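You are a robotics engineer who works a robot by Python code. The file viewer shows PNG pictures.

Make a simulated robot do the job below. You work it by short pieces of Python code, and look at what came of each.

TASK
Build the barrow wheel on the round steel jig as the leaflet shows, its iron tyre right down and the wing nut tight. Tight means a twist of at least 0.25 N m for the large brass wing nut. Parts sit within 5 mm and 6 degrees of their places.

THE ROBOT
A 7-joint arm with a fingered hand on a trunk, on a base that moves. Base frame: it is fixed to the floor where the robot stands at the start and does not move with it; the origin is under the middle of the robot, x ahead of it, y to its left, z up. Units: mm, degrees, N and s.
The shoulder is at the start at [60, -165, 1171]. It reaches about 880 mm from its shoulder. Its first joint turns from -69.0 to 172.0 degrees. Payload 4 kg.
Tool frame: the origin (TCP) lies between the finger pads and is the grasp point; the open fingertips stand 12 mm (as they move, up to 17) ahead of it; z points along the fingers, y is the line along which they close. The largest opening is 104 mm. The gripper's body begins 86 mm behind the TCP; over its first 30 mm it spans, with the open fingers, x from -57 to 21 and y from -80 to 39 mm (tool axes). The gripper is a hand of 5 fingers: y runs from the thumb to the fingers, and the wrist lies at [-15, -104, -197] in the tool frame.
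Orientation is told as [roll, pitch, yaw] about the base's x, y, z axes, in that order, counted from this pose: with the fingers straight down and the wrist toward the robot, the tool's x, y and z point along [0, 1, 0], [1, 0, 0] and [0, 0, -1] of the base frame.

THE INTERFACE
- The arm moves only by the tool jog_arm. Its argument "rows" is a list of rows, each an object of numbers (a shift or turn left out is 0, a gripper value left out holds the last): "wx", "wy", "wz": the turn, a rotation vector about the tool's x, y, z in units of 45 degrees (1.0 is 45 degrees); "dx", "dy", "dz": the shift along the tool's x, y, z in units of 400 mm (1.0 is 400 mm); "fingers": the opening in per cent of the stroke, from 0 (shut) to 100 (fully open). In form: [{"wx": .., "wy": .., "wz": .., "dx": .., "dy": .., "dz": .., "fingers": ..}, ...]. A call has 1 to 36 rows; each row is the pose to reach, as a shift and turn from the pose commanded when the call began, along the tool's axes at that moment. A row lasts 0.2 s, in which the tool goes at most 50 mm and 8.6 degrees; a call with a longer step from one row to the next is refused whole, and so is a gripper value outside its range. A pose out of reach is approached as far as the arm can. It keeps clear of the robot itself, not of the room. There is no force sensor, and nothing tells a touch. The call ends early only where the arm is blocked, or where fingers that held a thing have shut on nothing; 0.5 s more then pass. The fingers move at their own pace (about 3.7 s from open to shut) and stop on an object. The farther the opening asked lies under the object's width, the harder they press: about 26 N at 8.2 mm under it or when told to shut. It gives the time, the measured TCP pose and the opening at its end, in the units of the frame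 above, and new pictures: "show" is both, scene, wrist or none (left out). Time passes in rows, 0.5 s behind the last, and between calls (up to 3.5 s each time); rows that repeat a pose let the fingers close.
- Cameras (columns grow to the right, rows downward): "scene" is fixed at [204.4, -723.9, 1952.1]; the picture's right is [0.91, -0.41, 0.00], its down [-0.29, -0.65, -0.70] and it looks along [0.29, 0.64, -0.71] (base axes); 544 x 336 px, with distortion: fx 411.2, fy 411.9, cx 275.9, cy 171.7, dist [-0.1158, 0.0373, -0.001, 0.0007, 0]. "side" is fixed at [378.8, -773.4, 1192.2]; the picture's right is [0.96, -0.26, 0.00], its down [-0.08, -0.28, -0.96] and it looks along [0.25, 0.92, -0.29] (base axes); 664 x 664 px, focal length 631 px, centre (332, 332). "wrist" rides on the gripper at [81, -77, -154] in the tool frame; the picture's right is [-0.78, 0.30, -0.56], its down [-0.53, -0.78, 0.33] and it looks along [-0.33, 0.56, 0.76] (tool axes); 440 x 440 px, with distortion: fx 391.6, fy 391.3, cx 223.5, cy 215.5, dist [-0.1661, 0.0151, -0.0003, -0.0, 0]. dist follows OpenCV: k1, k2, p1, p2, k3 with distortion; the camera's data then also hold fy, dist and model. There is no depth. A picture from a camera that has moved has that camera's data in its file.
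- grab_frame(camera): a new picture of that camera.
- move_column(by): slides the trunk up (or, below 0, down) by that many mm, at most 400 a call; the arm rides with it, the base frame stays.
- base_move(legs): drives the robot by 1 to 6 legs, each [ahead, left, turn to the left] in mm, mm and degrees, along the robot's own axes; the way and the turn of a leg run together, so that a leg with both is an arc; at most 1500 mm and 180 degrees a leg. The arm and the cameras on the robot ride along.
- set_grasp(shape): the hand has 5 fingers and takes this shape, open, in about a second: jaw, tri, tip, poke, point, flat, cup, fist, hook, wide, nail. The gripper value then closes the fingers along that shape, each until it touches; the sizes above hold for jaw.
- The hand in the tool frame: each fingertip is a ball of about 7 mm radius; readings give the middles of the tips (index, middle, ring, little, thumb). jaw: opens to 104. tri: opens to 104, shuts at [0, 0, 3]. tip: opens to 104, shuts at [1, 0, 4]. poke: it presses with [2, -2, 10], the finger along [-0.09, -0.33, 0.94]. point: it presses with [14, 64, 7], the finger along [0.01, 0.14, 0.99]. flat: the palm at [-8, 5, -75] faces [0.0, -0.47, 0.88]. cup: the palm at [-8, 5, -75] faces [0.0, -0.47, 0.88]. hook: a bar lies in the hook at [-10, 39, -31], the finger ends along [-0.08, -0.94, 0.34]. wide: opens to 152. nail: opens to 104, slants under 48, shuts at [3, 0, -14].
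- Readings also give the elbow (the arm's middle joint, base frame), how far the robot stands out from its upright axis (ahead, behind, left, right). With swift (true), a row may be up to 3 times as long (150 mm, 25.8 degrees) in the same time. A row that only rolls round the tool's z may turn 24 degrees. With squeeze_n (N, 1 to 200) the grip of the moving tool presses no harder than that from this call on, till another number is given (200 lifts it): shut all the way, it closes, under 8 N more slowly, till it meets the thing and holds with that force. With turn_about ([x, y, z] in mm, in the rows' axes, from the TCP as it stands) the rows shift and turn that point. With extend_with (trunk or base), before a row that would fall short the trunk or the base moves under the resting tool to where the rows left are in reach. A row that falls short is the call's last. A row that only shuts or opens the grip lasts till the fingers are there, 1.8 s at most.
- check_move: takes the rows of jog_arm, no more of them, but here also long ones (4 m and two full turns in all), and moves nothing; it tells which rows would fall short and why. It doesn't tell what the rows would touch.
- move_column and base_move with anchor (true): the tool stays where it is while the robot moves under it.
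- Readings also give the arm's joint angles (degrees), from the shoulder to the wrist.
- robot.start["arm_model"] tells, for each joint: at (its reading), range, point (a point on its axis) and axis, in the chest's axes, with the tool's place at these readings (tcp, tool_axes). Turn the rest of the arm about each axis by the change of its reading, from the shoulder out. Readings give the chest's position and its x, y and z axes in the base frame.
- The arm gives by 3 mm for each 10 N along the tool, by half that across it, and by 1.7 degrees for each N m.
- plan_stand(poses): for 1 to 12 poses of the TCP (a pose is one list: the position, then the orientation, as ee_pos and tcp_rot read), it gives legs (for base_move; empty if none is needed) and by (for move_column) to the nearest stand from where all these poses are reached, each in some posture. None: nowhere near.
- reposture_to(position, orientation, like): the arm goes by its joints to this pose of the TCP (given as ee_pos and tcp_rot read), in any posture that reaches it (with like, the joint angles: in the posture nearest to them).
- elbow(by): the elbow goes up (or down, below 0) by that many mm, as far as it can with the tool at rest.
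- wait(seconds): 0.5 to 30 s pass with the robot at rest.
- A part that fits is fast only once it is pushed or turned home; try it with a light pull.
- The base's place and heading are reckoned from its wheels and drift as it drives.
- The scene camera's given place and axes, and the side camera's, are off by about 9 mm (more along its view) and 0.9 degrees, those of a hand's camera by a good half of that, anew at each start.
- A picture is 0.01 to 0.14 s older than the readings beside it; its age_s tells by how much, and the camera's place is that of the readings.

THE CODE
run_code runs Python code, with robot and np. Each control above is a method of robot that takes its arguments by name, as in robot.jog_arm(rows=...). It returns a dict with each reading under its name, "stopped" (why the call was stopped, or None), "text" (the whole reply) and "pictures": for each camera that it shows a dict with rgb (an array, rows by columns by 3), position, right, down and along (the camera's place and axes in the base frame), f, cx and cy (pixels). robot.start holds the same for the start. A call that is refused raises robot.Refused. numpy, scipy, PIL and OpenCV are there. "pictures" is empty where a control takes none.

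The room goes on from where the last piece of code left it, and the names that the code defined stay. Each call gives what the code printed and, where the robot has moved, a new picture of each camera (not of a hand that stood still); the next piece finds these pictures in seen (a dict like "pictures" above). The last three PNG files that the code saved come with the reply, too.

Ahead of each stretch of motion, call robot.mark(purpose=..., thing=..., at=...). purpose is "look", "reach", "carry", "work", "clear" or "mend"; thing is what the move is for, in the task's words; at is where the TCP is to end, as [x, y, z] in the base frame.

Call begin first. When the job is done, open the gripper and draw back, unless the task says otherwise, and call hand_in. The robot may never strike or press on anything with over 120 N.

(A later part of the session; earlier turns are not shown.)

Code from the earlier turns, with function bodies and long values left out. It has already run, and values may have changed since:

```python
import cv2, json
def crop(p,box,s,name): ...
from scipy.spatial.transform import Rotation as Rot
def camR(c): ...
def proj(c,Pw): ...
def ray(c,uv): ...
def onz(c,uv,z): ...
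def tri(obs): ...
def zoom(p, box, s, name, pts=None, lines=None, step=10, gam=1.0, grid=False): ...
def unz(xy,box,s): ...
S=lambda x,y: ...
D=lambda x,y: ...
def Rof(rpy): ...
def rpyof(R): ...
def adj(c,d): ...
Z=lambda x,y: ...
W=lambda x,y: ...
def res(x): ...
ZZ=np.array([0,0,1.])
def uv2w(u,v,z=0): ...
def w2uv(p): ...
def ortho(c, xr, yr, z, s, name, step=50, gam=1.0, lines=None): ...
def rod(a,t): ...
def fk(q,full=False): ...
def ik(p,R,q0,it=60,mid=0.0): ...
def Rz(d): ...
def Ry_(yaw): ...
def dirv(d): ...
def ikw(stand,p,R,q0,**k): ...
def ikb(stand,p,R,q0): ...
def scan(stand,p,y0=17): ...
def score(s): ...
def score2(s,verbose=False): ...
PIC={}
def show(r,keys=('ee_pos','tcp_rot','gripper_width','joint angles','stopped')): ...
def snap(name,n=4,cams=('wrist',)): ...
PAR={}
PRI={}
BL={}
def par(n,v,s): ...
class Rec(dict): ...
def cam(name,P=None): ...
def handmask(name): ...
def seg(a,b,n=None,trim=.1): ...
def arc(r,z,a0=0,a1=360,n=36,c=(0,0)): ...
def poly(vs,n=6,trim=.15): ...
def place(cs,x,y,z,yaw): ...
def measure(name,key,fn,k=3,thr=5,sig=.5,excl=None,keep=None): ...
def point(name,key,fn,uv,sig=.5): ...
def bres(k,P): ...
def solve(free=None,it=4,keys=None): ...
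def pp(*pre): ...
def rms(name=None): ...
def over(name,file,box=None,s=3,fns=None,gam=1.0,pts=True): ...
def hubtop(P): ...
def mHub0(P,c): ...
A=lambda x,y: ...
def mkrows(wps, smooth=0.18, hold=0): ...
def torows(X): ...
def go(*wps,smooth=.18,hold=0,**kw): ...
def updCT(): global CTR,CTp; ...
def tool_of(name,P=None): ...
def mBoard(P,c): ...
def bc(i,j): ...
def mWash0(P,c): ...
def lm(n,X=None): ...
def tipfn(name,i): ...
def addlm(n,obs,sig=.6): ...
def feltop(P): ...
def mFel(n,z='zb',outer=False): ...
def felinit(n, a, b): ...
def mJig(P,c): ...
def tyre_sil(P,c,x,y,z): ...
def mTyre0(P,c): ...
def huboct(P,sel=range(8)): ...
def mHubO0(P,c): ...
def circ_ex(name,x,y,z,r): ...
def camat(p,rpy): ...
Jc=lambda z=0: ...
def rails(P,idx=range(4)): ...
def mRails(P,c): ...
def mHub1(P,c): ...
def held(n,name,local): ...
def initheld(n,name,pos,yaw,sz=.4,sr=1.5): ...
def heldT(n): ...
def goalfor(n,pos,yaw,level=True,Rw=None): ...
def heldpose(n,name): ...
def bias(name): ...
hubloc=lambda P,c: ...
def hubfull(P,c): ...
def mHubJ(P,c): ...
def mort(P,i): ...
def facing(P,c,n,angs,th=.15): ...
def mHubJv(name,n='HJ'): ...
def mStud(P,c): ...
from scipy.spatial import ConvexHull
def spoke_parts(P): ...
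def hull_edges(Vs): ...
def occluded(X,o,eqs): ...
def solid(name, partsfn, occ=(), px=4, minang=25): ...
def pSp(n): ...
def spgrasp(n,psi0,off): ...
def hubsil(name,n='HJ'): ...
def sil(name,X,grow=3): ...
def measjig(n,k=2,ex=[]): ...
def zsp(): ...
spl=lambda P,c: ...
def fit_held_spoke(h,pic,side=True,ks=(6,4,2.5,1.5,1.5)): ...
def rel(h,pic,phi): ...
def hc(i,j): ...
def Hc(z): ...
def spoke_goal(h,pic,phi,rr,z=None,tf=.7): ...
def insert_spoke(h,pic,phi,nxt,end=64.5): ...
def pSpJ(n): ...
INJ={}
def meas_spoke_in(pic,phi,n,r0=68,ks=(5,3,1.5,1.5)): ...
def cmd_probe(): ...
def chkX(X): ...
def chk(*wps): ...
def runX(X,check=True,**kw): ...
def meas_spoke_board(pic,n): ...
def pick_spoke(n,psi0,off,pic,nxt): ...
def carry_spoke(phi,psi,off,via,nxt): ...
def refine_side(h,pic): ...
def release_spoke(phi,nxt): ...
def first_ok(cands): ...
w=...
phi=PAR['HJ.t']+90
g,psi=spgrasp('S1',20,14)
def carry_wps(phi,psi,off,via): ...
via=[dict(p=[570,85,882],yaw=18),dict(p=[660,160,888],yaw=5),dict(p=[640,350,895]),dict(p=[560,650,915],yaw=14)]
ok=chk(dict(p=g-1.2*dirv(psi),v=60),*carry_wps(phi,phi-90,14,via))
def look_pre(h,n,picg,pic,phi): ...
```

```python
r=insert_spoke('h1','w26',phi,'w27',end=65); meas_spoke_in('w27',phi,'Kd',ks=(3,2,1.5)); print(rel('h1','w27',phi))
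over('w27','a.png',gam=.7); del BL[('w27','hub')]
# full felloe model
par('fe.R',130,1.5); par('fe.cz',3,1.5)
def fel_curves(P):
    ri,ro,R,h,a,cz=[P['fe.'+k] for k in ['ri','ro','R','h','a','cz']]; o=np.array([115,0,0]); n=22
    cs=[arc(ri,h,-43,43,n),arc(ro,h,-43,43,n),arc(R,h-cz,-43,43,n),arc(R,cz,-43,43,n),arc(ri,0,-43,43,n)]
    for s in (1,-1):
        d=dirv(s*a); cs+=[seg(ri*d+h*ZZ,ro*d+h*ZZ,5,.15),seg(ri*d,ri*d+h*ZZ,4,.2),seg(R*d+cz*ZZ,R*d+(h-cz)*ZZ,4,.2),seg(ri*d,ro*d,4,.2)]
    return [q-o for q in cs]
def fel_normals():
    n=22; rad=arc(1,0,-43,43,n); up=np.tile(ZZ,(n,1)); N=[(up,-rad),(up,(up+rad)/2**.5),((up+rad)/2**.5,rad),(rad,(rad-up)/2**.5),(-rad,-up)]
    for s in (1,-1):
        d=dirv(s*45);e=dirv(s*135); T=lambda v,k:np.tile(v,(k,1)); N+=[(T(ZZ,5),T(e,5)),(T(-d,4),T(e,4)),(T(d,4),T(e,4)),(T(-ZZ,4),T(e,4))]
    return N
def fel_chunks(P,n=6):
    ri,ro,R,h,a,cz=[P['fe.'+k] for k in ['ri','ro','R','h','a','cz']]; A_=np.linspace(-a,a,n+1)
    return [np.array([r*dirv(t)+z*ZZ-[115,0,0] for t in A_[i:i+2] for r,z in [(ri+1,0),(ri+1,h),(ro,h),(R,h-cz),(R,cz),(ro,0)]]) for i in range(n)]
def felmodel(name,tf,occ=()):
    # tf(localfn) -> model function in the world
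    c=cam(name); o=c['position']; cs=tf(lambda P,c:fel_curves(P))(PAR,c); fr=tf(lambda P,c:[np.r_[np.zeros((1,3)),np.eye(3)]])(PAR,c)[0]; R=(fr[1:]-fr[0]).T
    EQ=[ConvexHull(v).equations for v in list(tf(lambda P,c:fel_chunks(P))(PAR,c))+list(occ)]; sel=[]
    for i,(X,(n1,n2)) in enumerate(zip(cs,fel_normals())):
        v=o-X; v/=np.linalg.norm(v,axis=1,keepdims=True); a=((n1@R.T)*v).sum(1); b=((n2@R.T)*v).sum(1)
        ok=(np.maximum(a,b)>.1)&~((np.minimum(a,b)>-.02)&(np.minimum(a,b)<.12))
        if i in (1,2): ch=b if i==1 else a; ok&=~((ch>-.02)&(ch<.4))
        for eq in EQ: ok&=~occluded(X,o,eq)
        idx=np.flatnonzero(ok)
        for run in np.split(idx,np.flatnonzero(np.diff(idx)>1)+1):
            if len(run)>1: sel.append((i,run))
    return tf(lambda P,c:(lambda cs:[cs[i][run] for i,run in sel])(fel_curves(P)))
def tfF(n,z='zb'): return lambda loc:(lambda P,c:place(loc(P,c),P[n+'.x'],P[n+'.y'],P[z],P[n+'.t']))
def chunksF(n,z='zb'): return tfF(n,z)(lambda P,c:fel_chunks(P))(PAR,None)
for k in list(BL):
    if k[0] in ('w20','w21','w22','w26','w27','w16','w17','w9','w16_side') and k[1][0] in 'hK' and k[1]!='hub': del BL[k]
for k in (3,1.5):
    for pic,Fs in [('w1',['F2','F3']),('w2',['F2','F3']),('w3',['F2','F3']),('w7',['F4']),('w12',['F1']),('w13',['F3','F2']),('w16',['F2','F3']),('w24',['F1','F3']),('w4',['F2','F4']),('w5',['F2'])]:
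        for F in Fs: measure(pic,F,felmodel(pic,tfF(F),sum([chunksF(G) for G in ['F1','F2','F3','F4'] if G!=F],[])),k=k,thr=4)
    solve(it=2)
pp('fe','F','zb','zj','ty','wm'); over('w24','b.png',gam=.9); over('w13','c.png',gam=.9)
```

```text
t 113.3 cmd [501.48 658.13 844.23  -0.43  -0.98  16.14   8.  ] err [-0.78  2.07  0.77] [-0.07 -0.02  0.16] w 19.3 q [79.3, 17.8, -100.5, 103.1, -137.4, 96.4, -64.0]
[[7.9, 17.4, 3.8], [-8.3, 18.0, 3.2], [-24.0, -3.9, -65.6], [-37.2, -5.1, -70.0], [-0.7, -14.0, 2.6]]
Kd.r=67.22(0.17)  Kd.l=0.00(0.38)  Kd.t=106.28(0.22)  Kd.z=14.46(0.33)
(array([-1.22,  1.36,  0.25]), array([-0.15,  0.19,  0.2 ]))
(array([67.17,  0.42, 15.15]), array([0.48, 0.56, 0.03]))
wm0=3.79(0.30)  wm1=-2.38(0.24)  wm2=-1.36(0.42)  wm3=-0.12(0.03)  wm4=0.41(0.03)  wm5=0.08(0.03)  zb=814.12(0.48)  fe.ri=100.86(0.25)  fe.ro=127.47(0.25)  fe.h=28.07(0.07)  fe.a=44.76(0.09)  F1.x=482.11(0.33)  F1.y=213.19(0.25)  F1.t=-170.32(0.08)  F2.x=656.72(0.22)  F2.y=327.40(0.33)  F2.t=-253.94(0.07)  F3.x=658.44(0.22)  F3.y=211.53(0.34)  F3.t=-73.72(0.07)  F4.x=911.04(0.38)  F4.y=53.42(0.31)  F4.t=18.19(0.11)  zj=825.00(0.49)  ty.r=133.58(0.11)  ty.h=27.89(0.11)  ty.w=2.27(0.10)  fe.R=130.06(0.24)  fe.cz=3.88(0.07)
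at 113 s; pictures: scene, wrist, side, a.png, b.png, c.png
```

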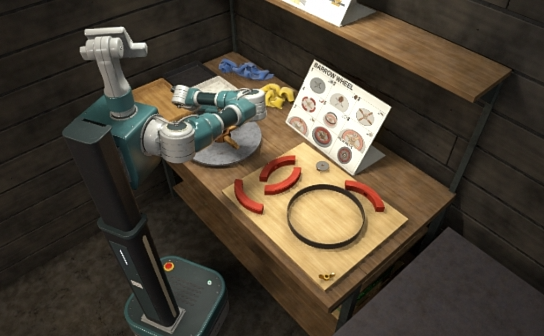

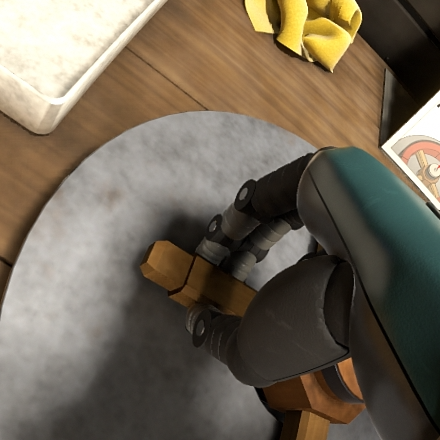

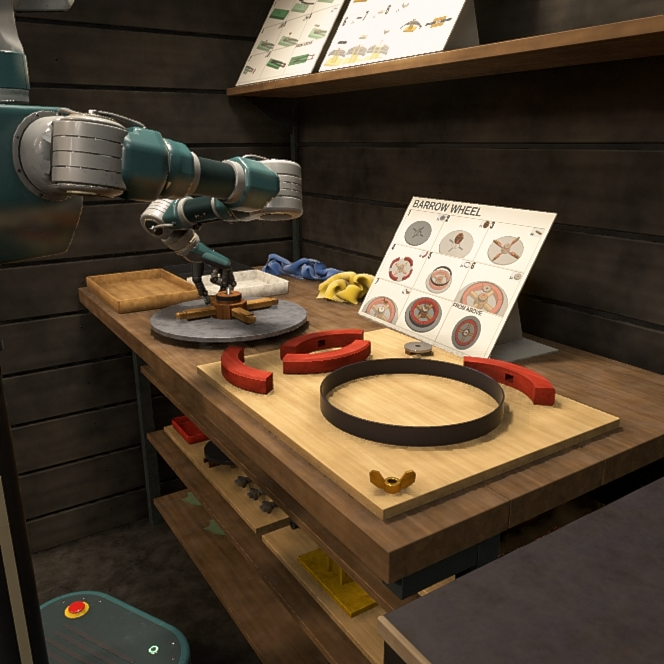

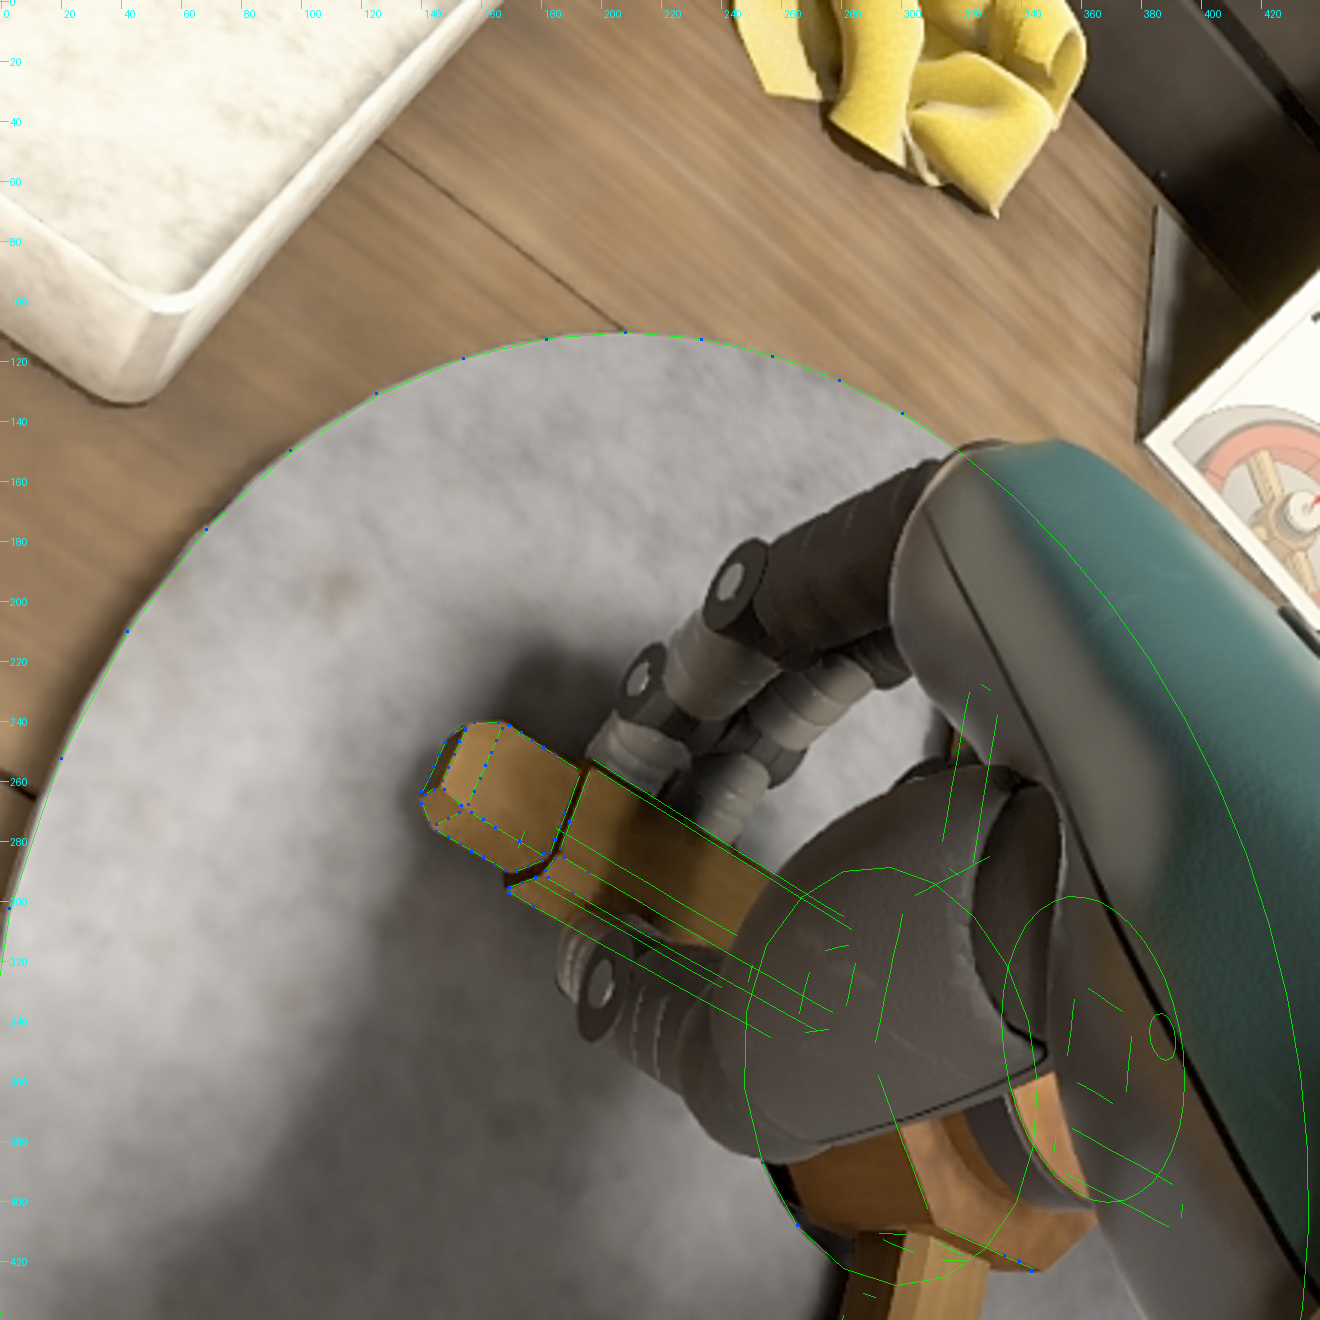

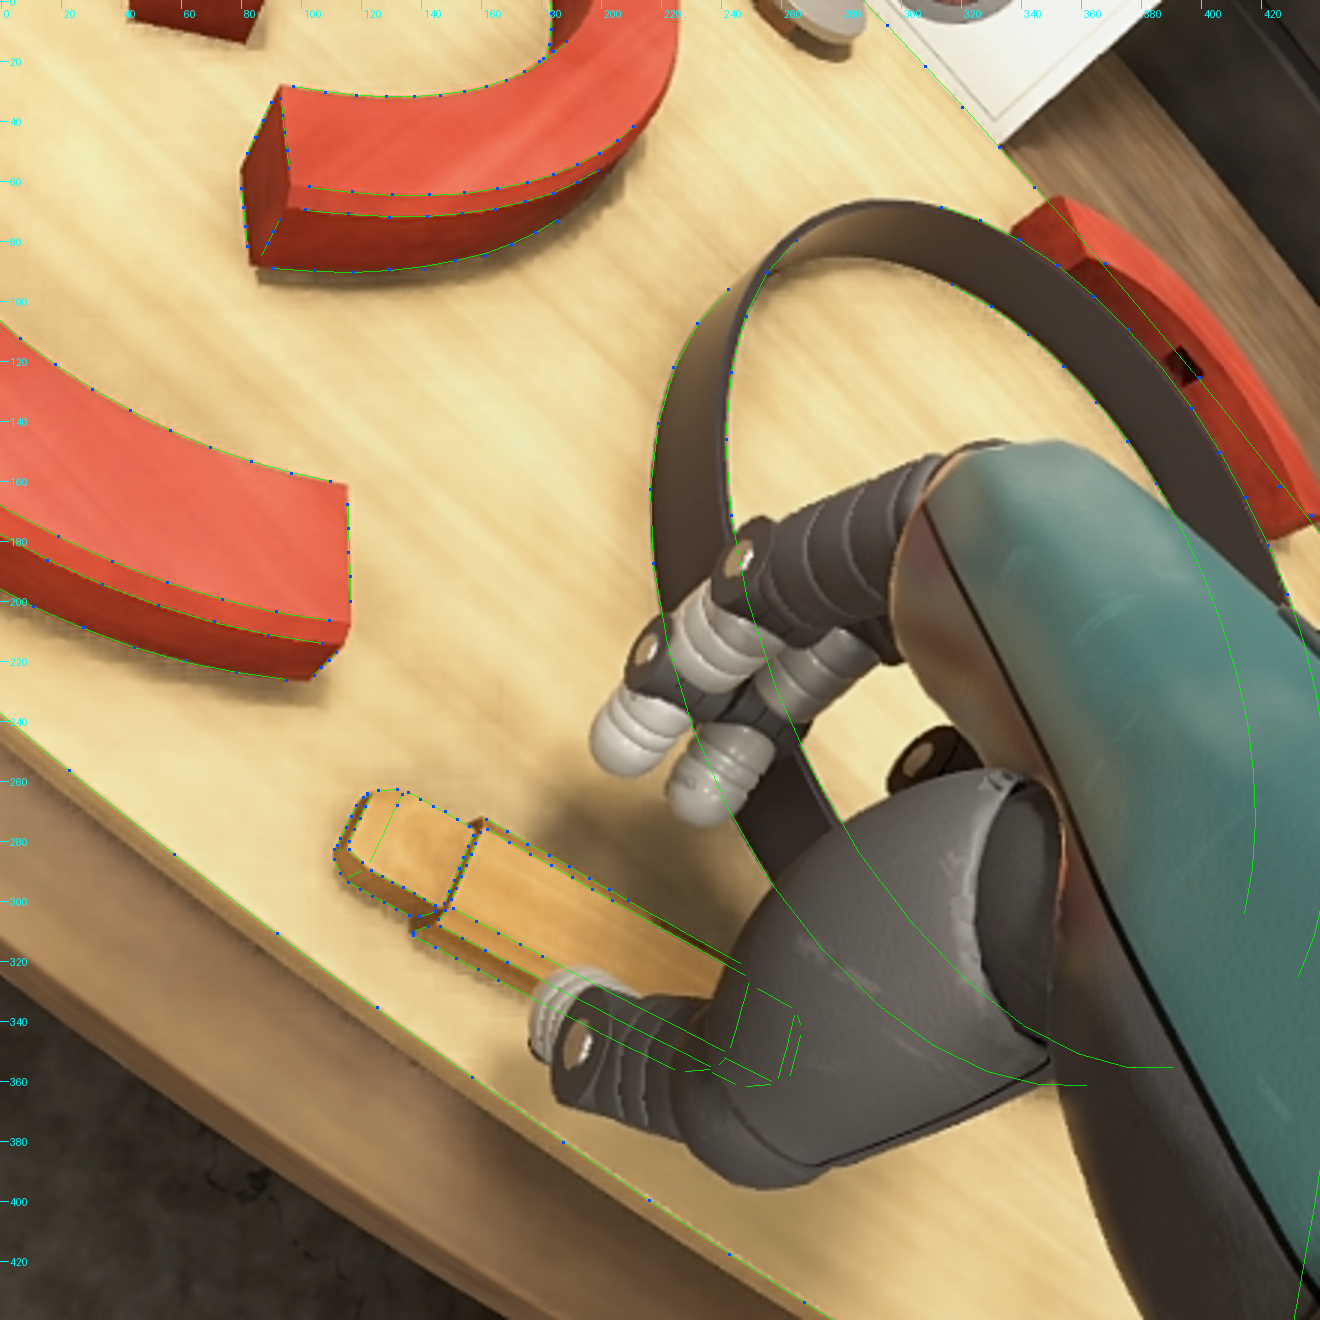

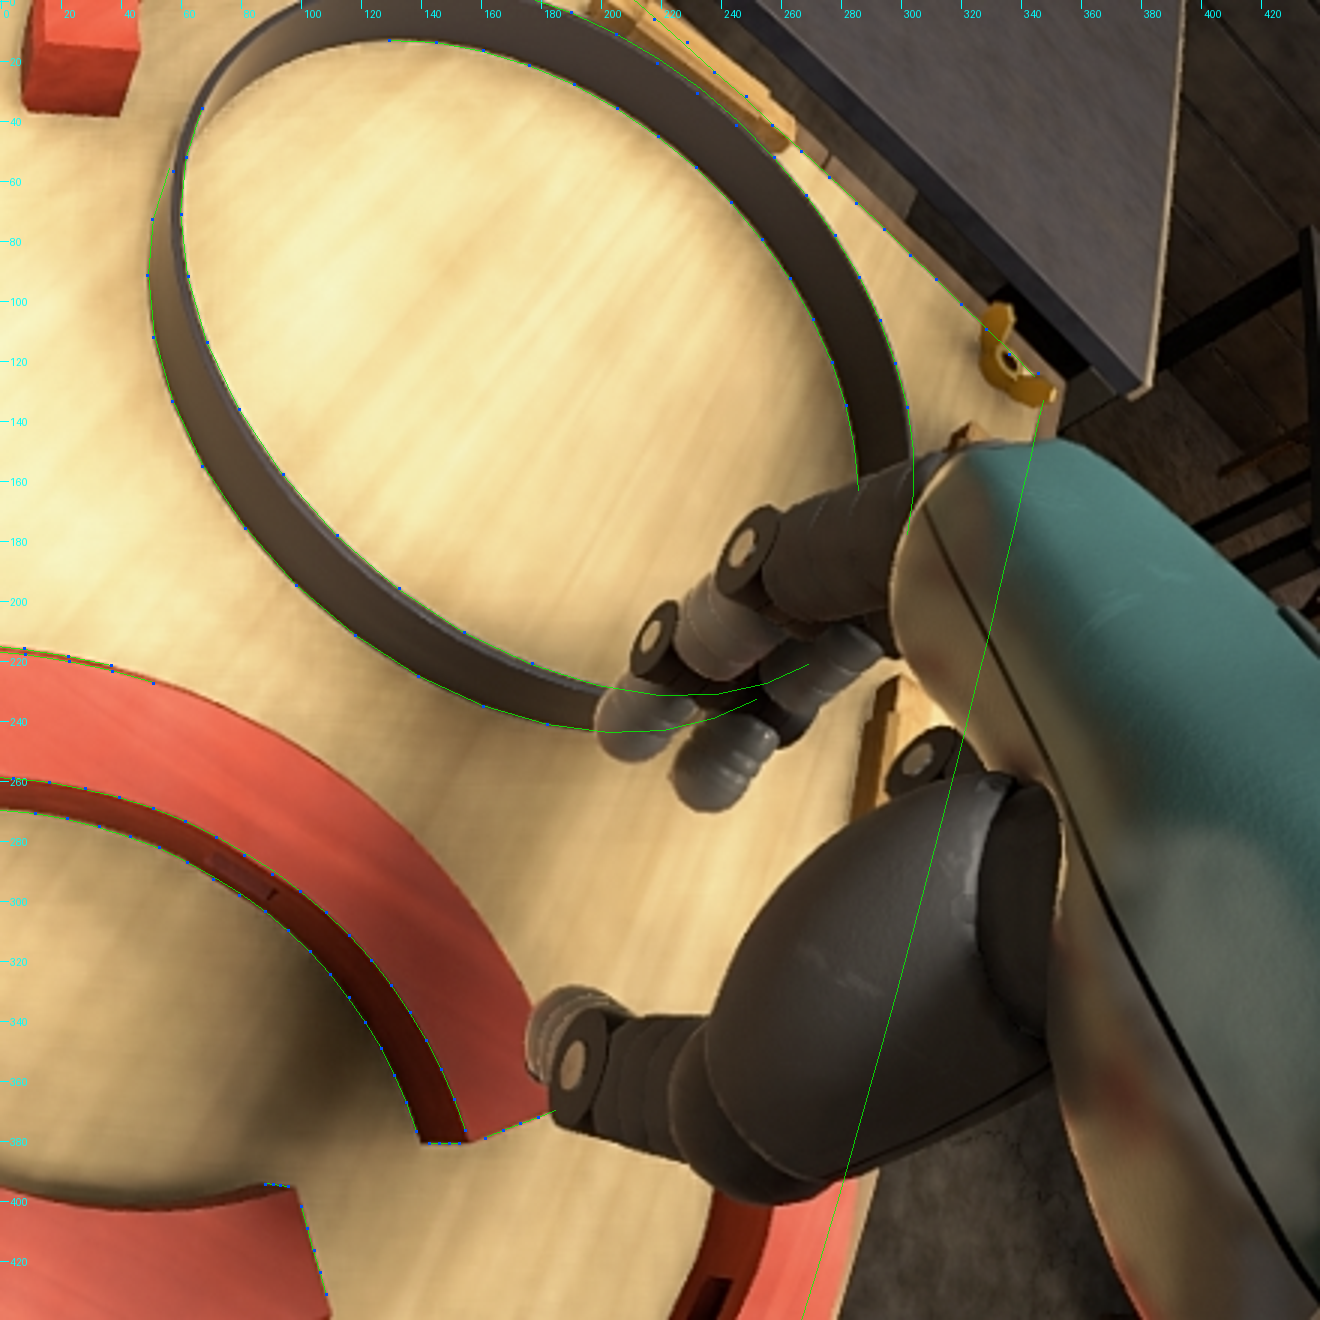

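```python
def felgrasp(n,dl,psi0):
    t=PAR[n+'.t']; c=np.array([PAR[n+'.x'],PAR[n+'.y'],PAR['zb']+18.5])-115*dirv(t); psi=t+dl; psi+=180*round((psi0-psi)/180)
    return c+115.5*dirv(t+dl)-1.8*dirv(psi),psi
for dl in (-15,-18,-22):
    g,psi=felgrasp('F4',dl,0)
    w=[dict(p=[530,650,915],f=40),dict(p=[690,380,915],yaw=5),dict(p=g+[-40,30,65],rpy=[0,0,psi]),dict(p=g+[0,0,40],v=120)]
    ok=chk(dict(z=880),*w,dict(p=g,v=60)); print(dl,g,psi)
    if ok: break
if ok:
    release_spoke(phi,'w28')
    robot.mark(purpose='reach',thing='felloe (red rim segment)',at=list(g))
    r=go(*w); snap('w29',cams=('wrist','side'))
def meas_fel_board(pic,n,others=[]):
    for k in (4,2,1.5):
        measure(pic,'board',mBoard,k=k,excl=[sil(pic,v) for G in [n]+others for v in chunksF(G)]);measure(pic,'tyre',mTyre0,k=k)
        for F in [n]+others: measure(pic,F,felmodel(pic,tfF(F)),k=k,thr=4)
        solve([pic+':'],it=2)
    solve([n,pic+':'],it=2); pp(n); print(bias(pic)); over(pic,'b.png',gam=.8)
if ok: meas_fel_board('w29','F4'); over('w29_side','a.png',(170,270,300,340),10,fns=[solid('w29_side',pSpJ(k)) for k in INJ.values()],gam=.7)
```

```text
every row is in reach
-15 [915.3   23.84 832.62] 3.1856008201887676
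t 116.1 cmd [501.06 659.57 880.    -0.43  -0.98  16.14  30.  ] err [0.74 1.23 0.1 ] [-0.17  0.08  0.16] w 32.9 q [82.4, 18.0, -98.1, 104.7, -133.9, 98.9, -65.3]
t 122.1 cmd [915.3   23.84 872.62   0.     0.     3.19  40.  ] err [0.8  0.56 1.18] [ 0.    0.2  -0.19] w 41.7 q [82.8, 98.0, -102.1, 72.1, -96.8, 36.6, -158.2]
F4.x=911.14(0.08)  F4.y=53.44(0.08)  F4.t=18.13(0.07)
(array([-0.83, -0.43,  0.1 ]), array([-0.18,  0.19, -0.15]))
at 122 s; pictures: scene, wrist, side, b.png, a.png
```

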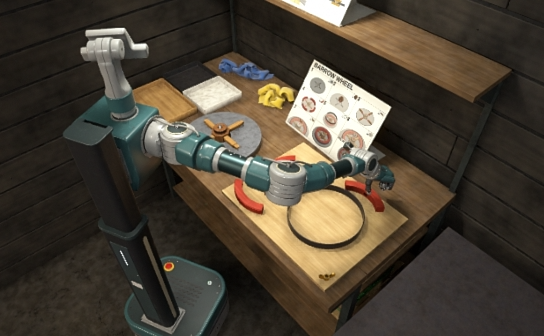

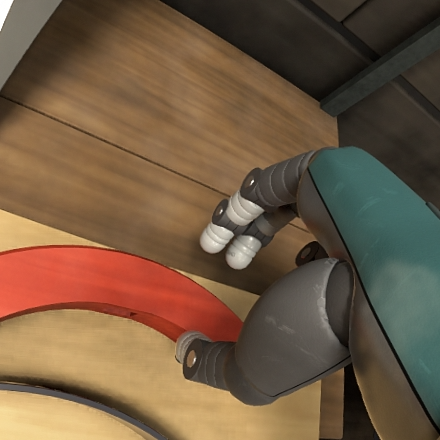

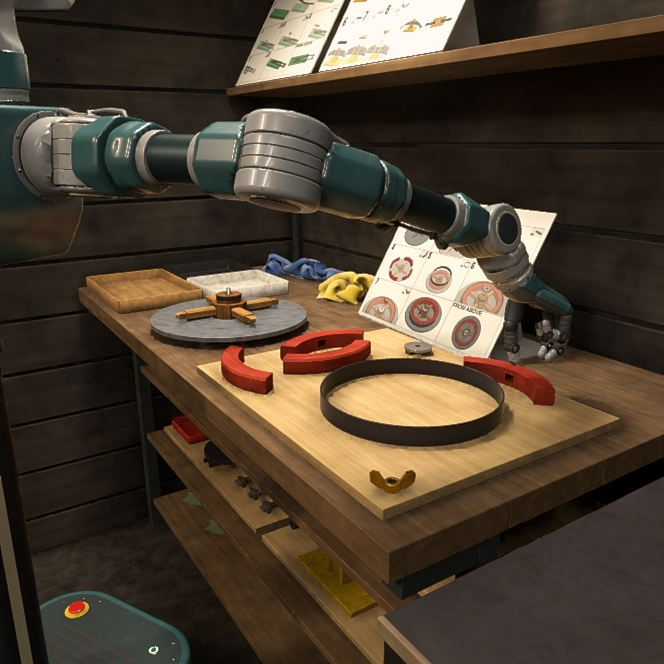

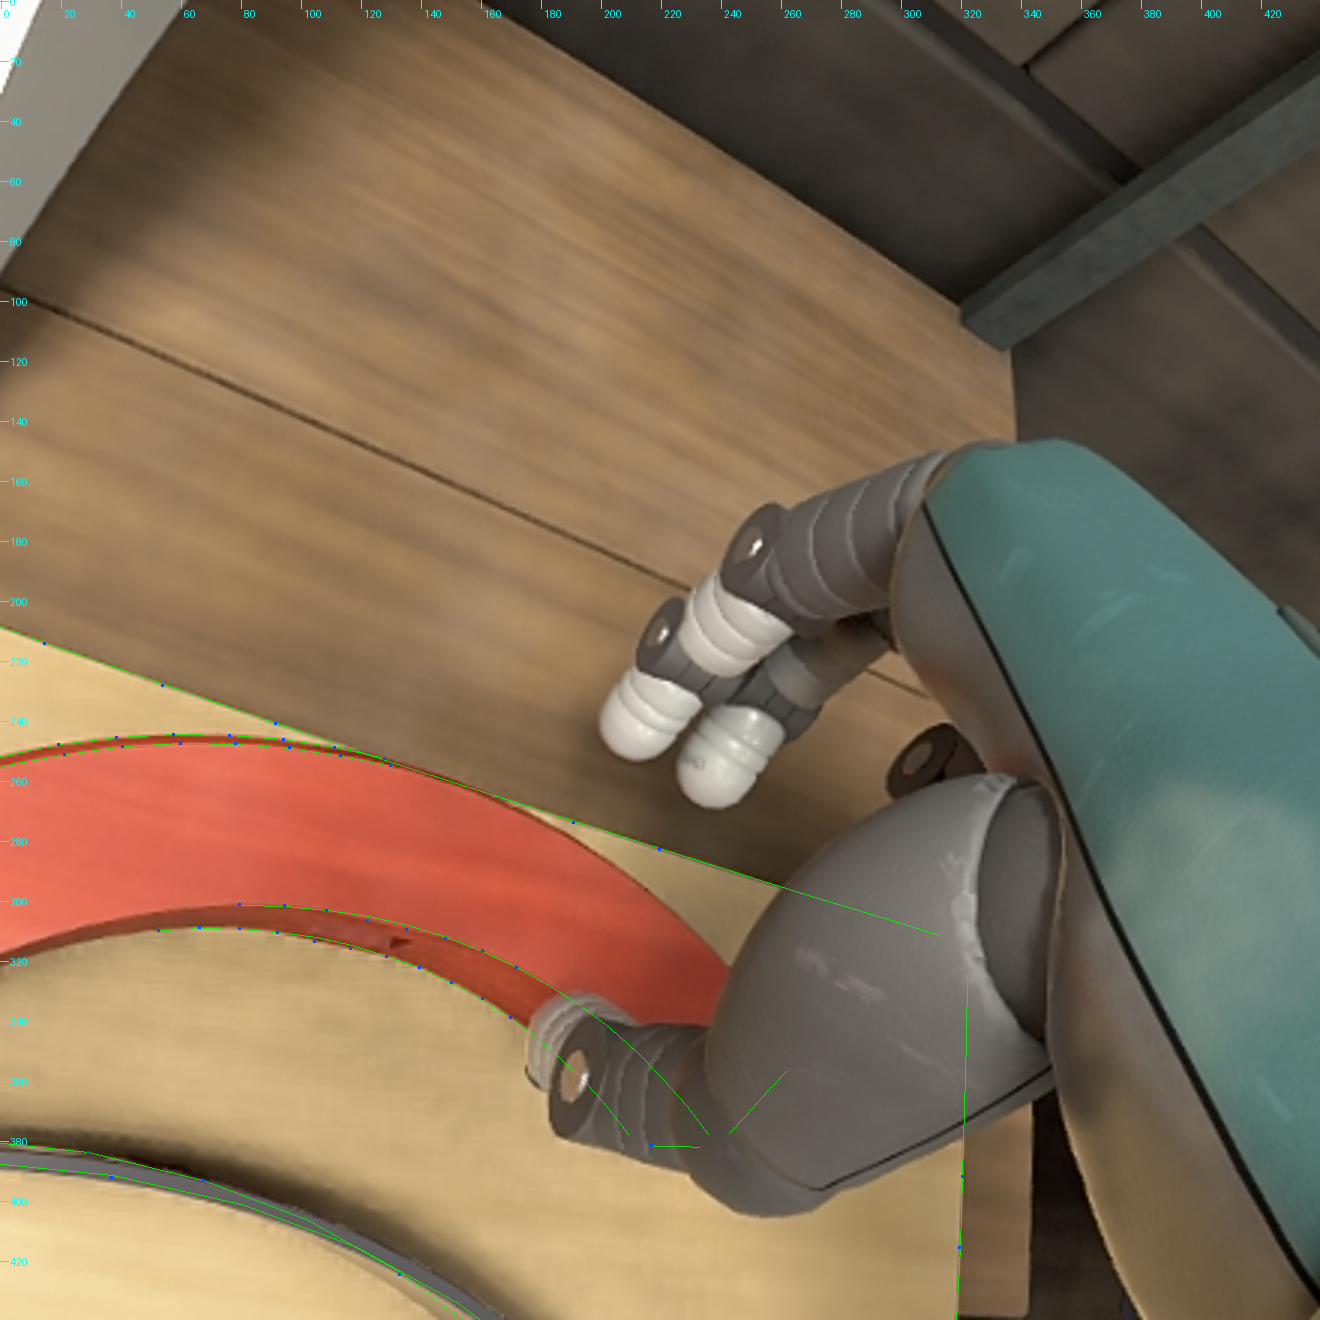

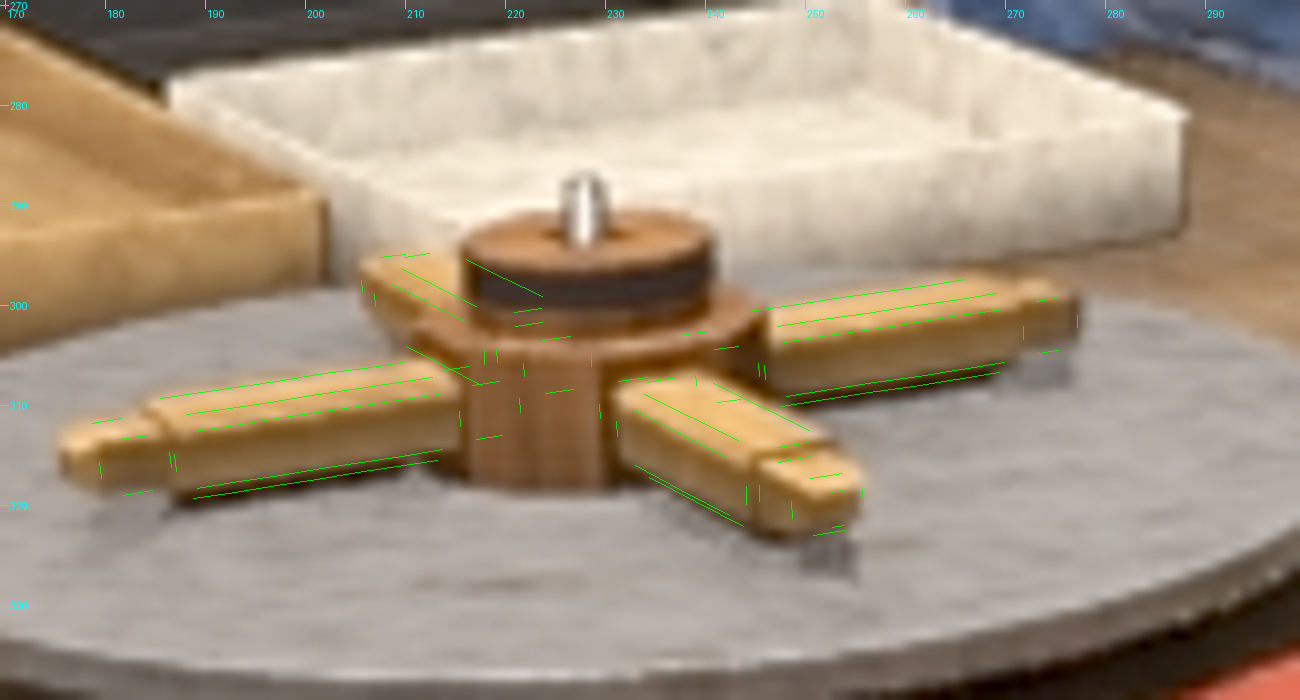

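```python
FT='felloe (red rim segment)'
def pick_fel(n,dl,psi0,pic,nxt):
    g,psi=felgrasp(n,dl,psi0); bp,be=bias(pic); g=g-bp
    robot.mark(purpose='reach',thing=FT,at=list(g))
    r=go(dict(p=g+[0,0,26],rpy=np.array([0,0,psi])-be*.7,v=70,f=39),dict(p=g,v=50),dict(t=.3),dict(f=14),hold=2,smooth=.15)
    print(r['fingertips']); snap(nxt); return r
def fel_wps(phi,dl,psi0,via):
    psi=phi+dl; psi+=180*round((psi0-psi)/180)
    pre=Jc(PAR['zj']+18.5+4)+27*dirv(phi)+115.5*dirv(phi+dl)-2*dirv(psi)
    return [dict(z=878,v=110),*via,dict(p=pre+[0,0,38]+8*dirv(phi),yaw=psi,v=180),dict(p=pre,v=60)]
def carry_fel(phi,dl,psi0,via,nxt):
    w=fel_wps(phi,dl,psi0,via); robot.mark(purpose='carry',thing=FT,at=list(w[-1]['p']))
    r=go(*w); snap(nxt,cams=('wrist','side','scene')); return r
GL={}
def tfH(h,pic): return lambda loc: held(h,pic,lambda P,c:[q-GL[h] for q in loc(P,c)])
def felmort(P,c): return poly([(-14.45,8.3,20.4),(-14.45,-8.3,20.4),(-14.45,-8.3,7.6),(-14.45,8.3,7.6)],4,.25)[1::2]
def relF(h,pic,phi):
    fr=tfH(h,pic)(lambda P,c:[np.r_[np.zeros((1,3)),np.eye(3)]])(PAR,None)[0]; R=Rz(phi).T@(fr[1:]-fr[0]).T
    return Rz(phi).T@(fr[0]-Jc(PAR['zj']))-[115,0,0],Rot.from_matrix(R).as_euler('xyz',degrees=True)
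FJ=[]
def hubocc(): return [np.concatenate(place([arc(38.5,20,n=9),arc(38.5,50.5,n=9)],PAR['J.x'],PAR['J.y'],PAR['HJ.z'],PAR['J.t']+22.5)),np.concatenate(place([arc(28,50),arc(28,68.5)],PAR['J.x'],PAR['J.y'],PAR['HJ.z'],0))]
def look_fel(h,n,dl,picg,pic,phi,K,ks=(5,3,2,1.5)):
    GL[h]=115.5*dirv(dl)-[115,0,0]+[0,0,15]
    measure(picg,'board',mBoard,k=3,excl=[sil(picg,v,6) for v in chunksF(n)]);measure(picg,'tyre',mTyre0,k=3); 
    try: solve([picg+':'],it=2)
    except Exception as e: print(e)
    initheld(h,picg,Rz(PAR[n+'.t'])@GL[h]+[PAR[n+'.x'],PAR[n+'.y'],PAR['zb']+.2],PAR[n+'.t'],sz=.5,sr=1.5); PRI[h+'.y']=(PAR[h+'.y'],.5); pp(h)
    sp=sum([pSpJ(m)(PAR,None) for m in INJ.values()],[]); oth=sum([chunksF(G,'zj') for G in FJ],[])
    for k in ks:
        measure(pic,h,felmodel(pic,tfH(h,pic),sp+oth),k=k,thr=4,sig=.5 if k<3 else 1.5); solve([h],it=3)
    ch=tfH(h,pic)(lambda P,c:fel_chunks(P))(PAR,None)
    ex=[sil(pic,v) for v in ch+sp+oth]
    par(K+'.r',68,1);par(K+'.l',0,.4);par(K+'.t',phi,.7);par(K+'.z',14.1,.25)
    for kk in list(BL):
        if kk[1]==K: del BL[kk]
    for k in (4,2.5,1.5): measjig(pic,k,ex); measure(pic,K,solid(pic,pSpJ(K),occ=hubocc()+ch),k=k,thr=3); solve([pic+':',K],it=3)
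    p,R=tool_of(pic); tp=np.array(PIC[pic]['state']['fingertips'])[[0,1,4]]@R.T+p
    for i in range(2):
        measure(pic+'_side',h,felmodel(pic+'_side',tfH(h,pic),sp+oth+hubocc()),k=1.25,thr=8,sig=.5,excl=[sil(pic+'_side',np.r_[tp,tp+[0,0,60]],7)]); solve([h,pic+':',K],it=2)
    pp(h,K); print(bias(pic),relF(h,pic,phi))
    over(pic,'a.png',gam=.75); over(pic+'_side','b.png',(145,270,315,345),8,gam=.7)
r=pick_fel('F4',-15,0,'w29','w30'); phi=PAR['HJ.t']
if 22<r['gripper_width']<32:
    r=carry_fel(phi,-15,0,[dict(p=[800,190,892],v=180),dict(p=[715,430,892],v=180)],'w31'); look_fel('g4','F4',-15,'w30','w31',phi,'Kb')
```

```text
t 126.3 cmd [916.21  24.29 832.52   0.12  -0.13   3.23  14.  ] err [-0.21  0.51  1.38] [-0.02  0.23 -0.23] w 24.5 q [78.9, 94.9, -106.5, 69.3, -94.1, 29.1, -156.7]
[[8.9, 20.1, 2.7], [-8.8, 20.2, 2.7], [-24.8, -4.9, -65.1], [-36.6, -5.6, -70.7], [0.2, -17.9, 1.7]]
t 132.4 cmd [666.15 591.05 847.5    0.12  -0.13   1.2   14.  ] err [-0.55  1.35 -0.2 ] [-0.02  0.33  0.  ] w 24.1 q [80.6, 35.3, -98.5, 96.6, -135.2, 88.6, -70.2]
g4.x=1.36(0.00)  g4.y=-1.60(0.00)  g4.z=-3.88(0.00)  g4.rx=0.07(0.00)  g4.ry=-0.26(0.00)  g4.rz=14.98(0.00)
Kb.r=68.14(0.18)  Kb.l=0.56(0.27)  Kb.t=16.32(0.16)  Kb.z=14.01(0.23)  g4.x=2.40(0.14)  g4.y=-2.06(0.30)  g4.z=-3.20(0.30)  g4.rx=-1.79(0.22)  g4.ry=0.19(0.24)  g4.rz=14.21(0.12)
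(array([-1.52,  1.53, -0.15]), array([-0.13,  0.33,  0.25])) (array([25.99, -0.7 ,  3.22]), array([-1.74,  0.38, -0.53]))
at 132 s; pictures: scene, wrist, side, a.png, b.png
```

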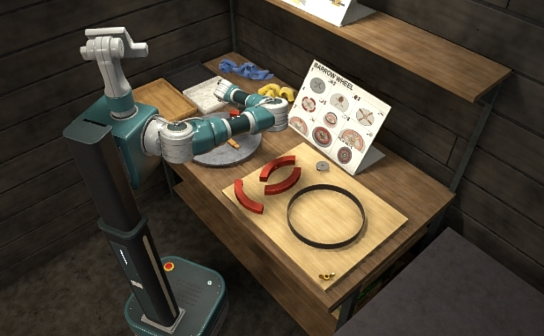

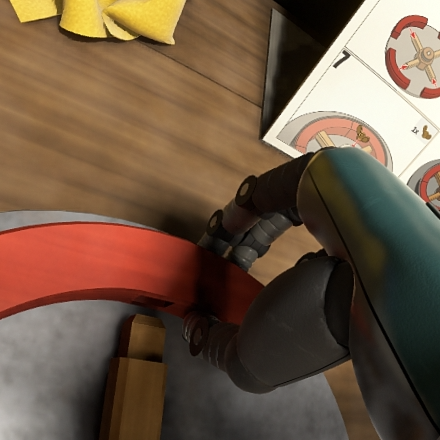

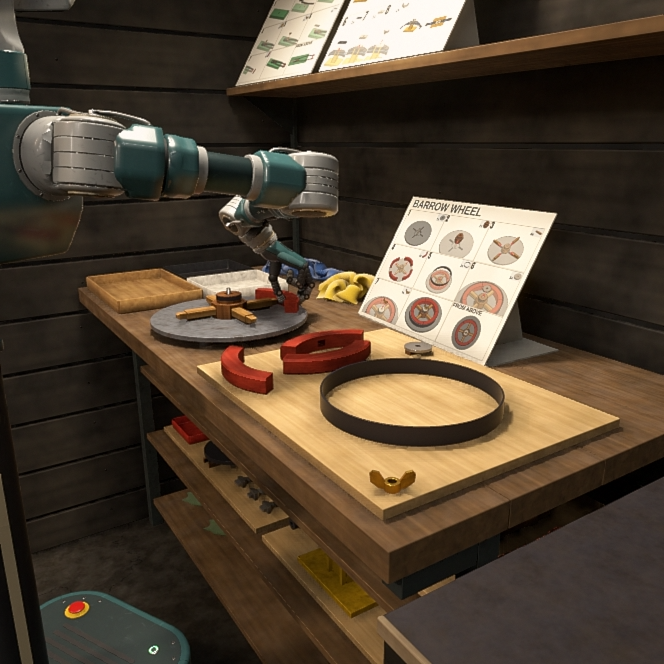

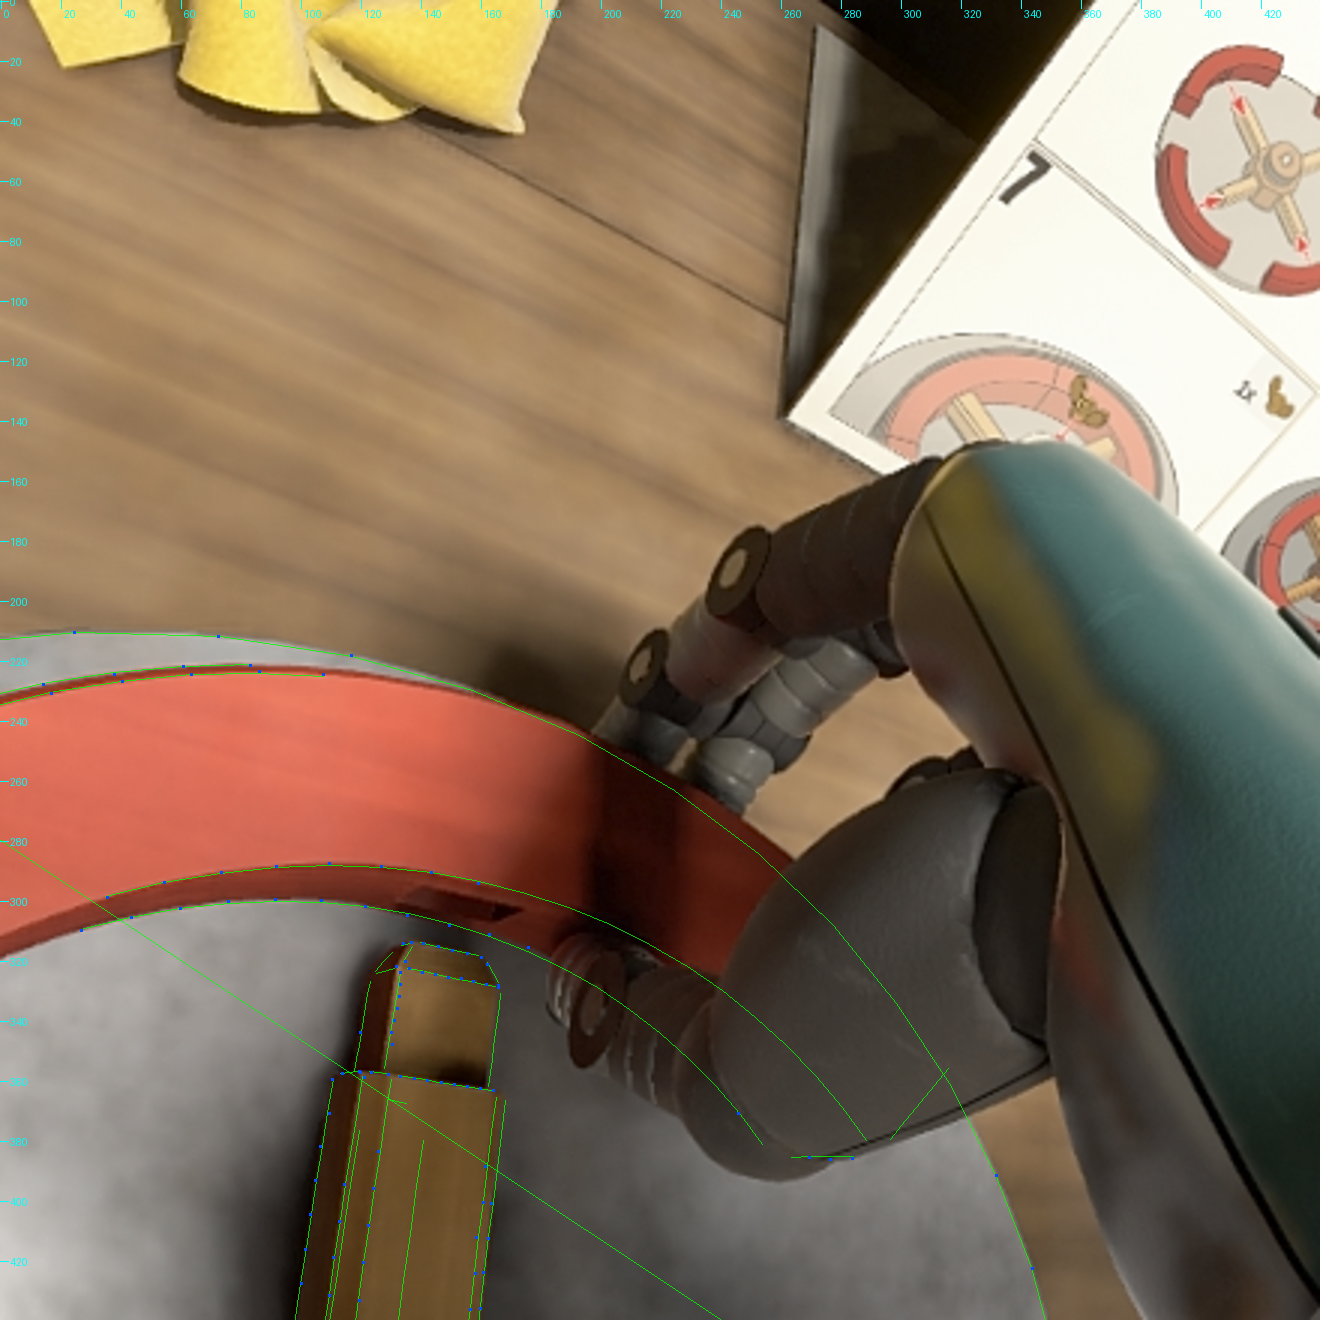

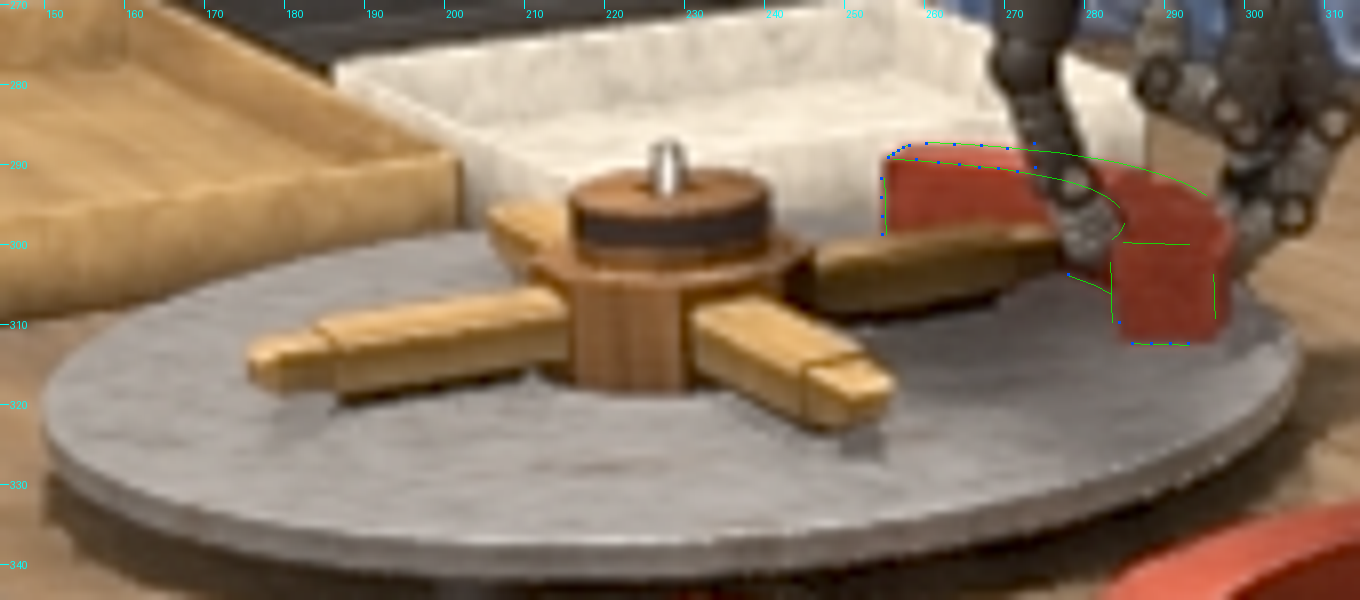

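```python
_hm=handmask
def handmask(name):
    m=_hm(name)
    if not (name.endswith('side') or name.endswith('scene')): cv2.fillPoly(m,[np.array([[218,340],[218,375],[238,397],[265,402],[300,388],[352,362],[330,300]])],1)
    return m
def mortfit(h,pic,phi,K):
    sp=sum([pSpJ(m)(PAR,None) for m in INJ.values()],[])
    for k in (3,1.5):
        measure(pic,h,felmodel(pic,tfH(h,pic),sp),k=1.5,thr=3)
        measure(pic,h+'m',tfH(h,pic)(lambda P,c:poly([(-14.45,8.3,20.4),(-14.45,-8.3,20.4),(-14.45,-8.3,7.6),(-14.45,8.3,7.6)],5,.25)),k=k,thr=2); solve([h,pic+':',K],it=3)
    pp(h,K); print(relF(h,pic,phi))
mortfit('g4','w31',phi,'Kb'); over('w31','a.png',(80,260,220,380),8,gam=.5)
```

```text
Kb.r=68.18(0.18)  Kb.l=0.53(0.27)  Kb.t=16.32(0.16)  Kb.z=14.00(0.23)  g4.x=2.62(0.12)  g4.y=-1.50(0.18)  g4.z=-3.45(0.33)  g4.rx=-1.68(0.24)  g4.ry=0.37(0.22)  g4.rz=14.64(0.12)
(array([26.12, -0.21,  2.98]), array([-1.64,  0.55, -0.12]))
at 132 s; pictures: a.png
```

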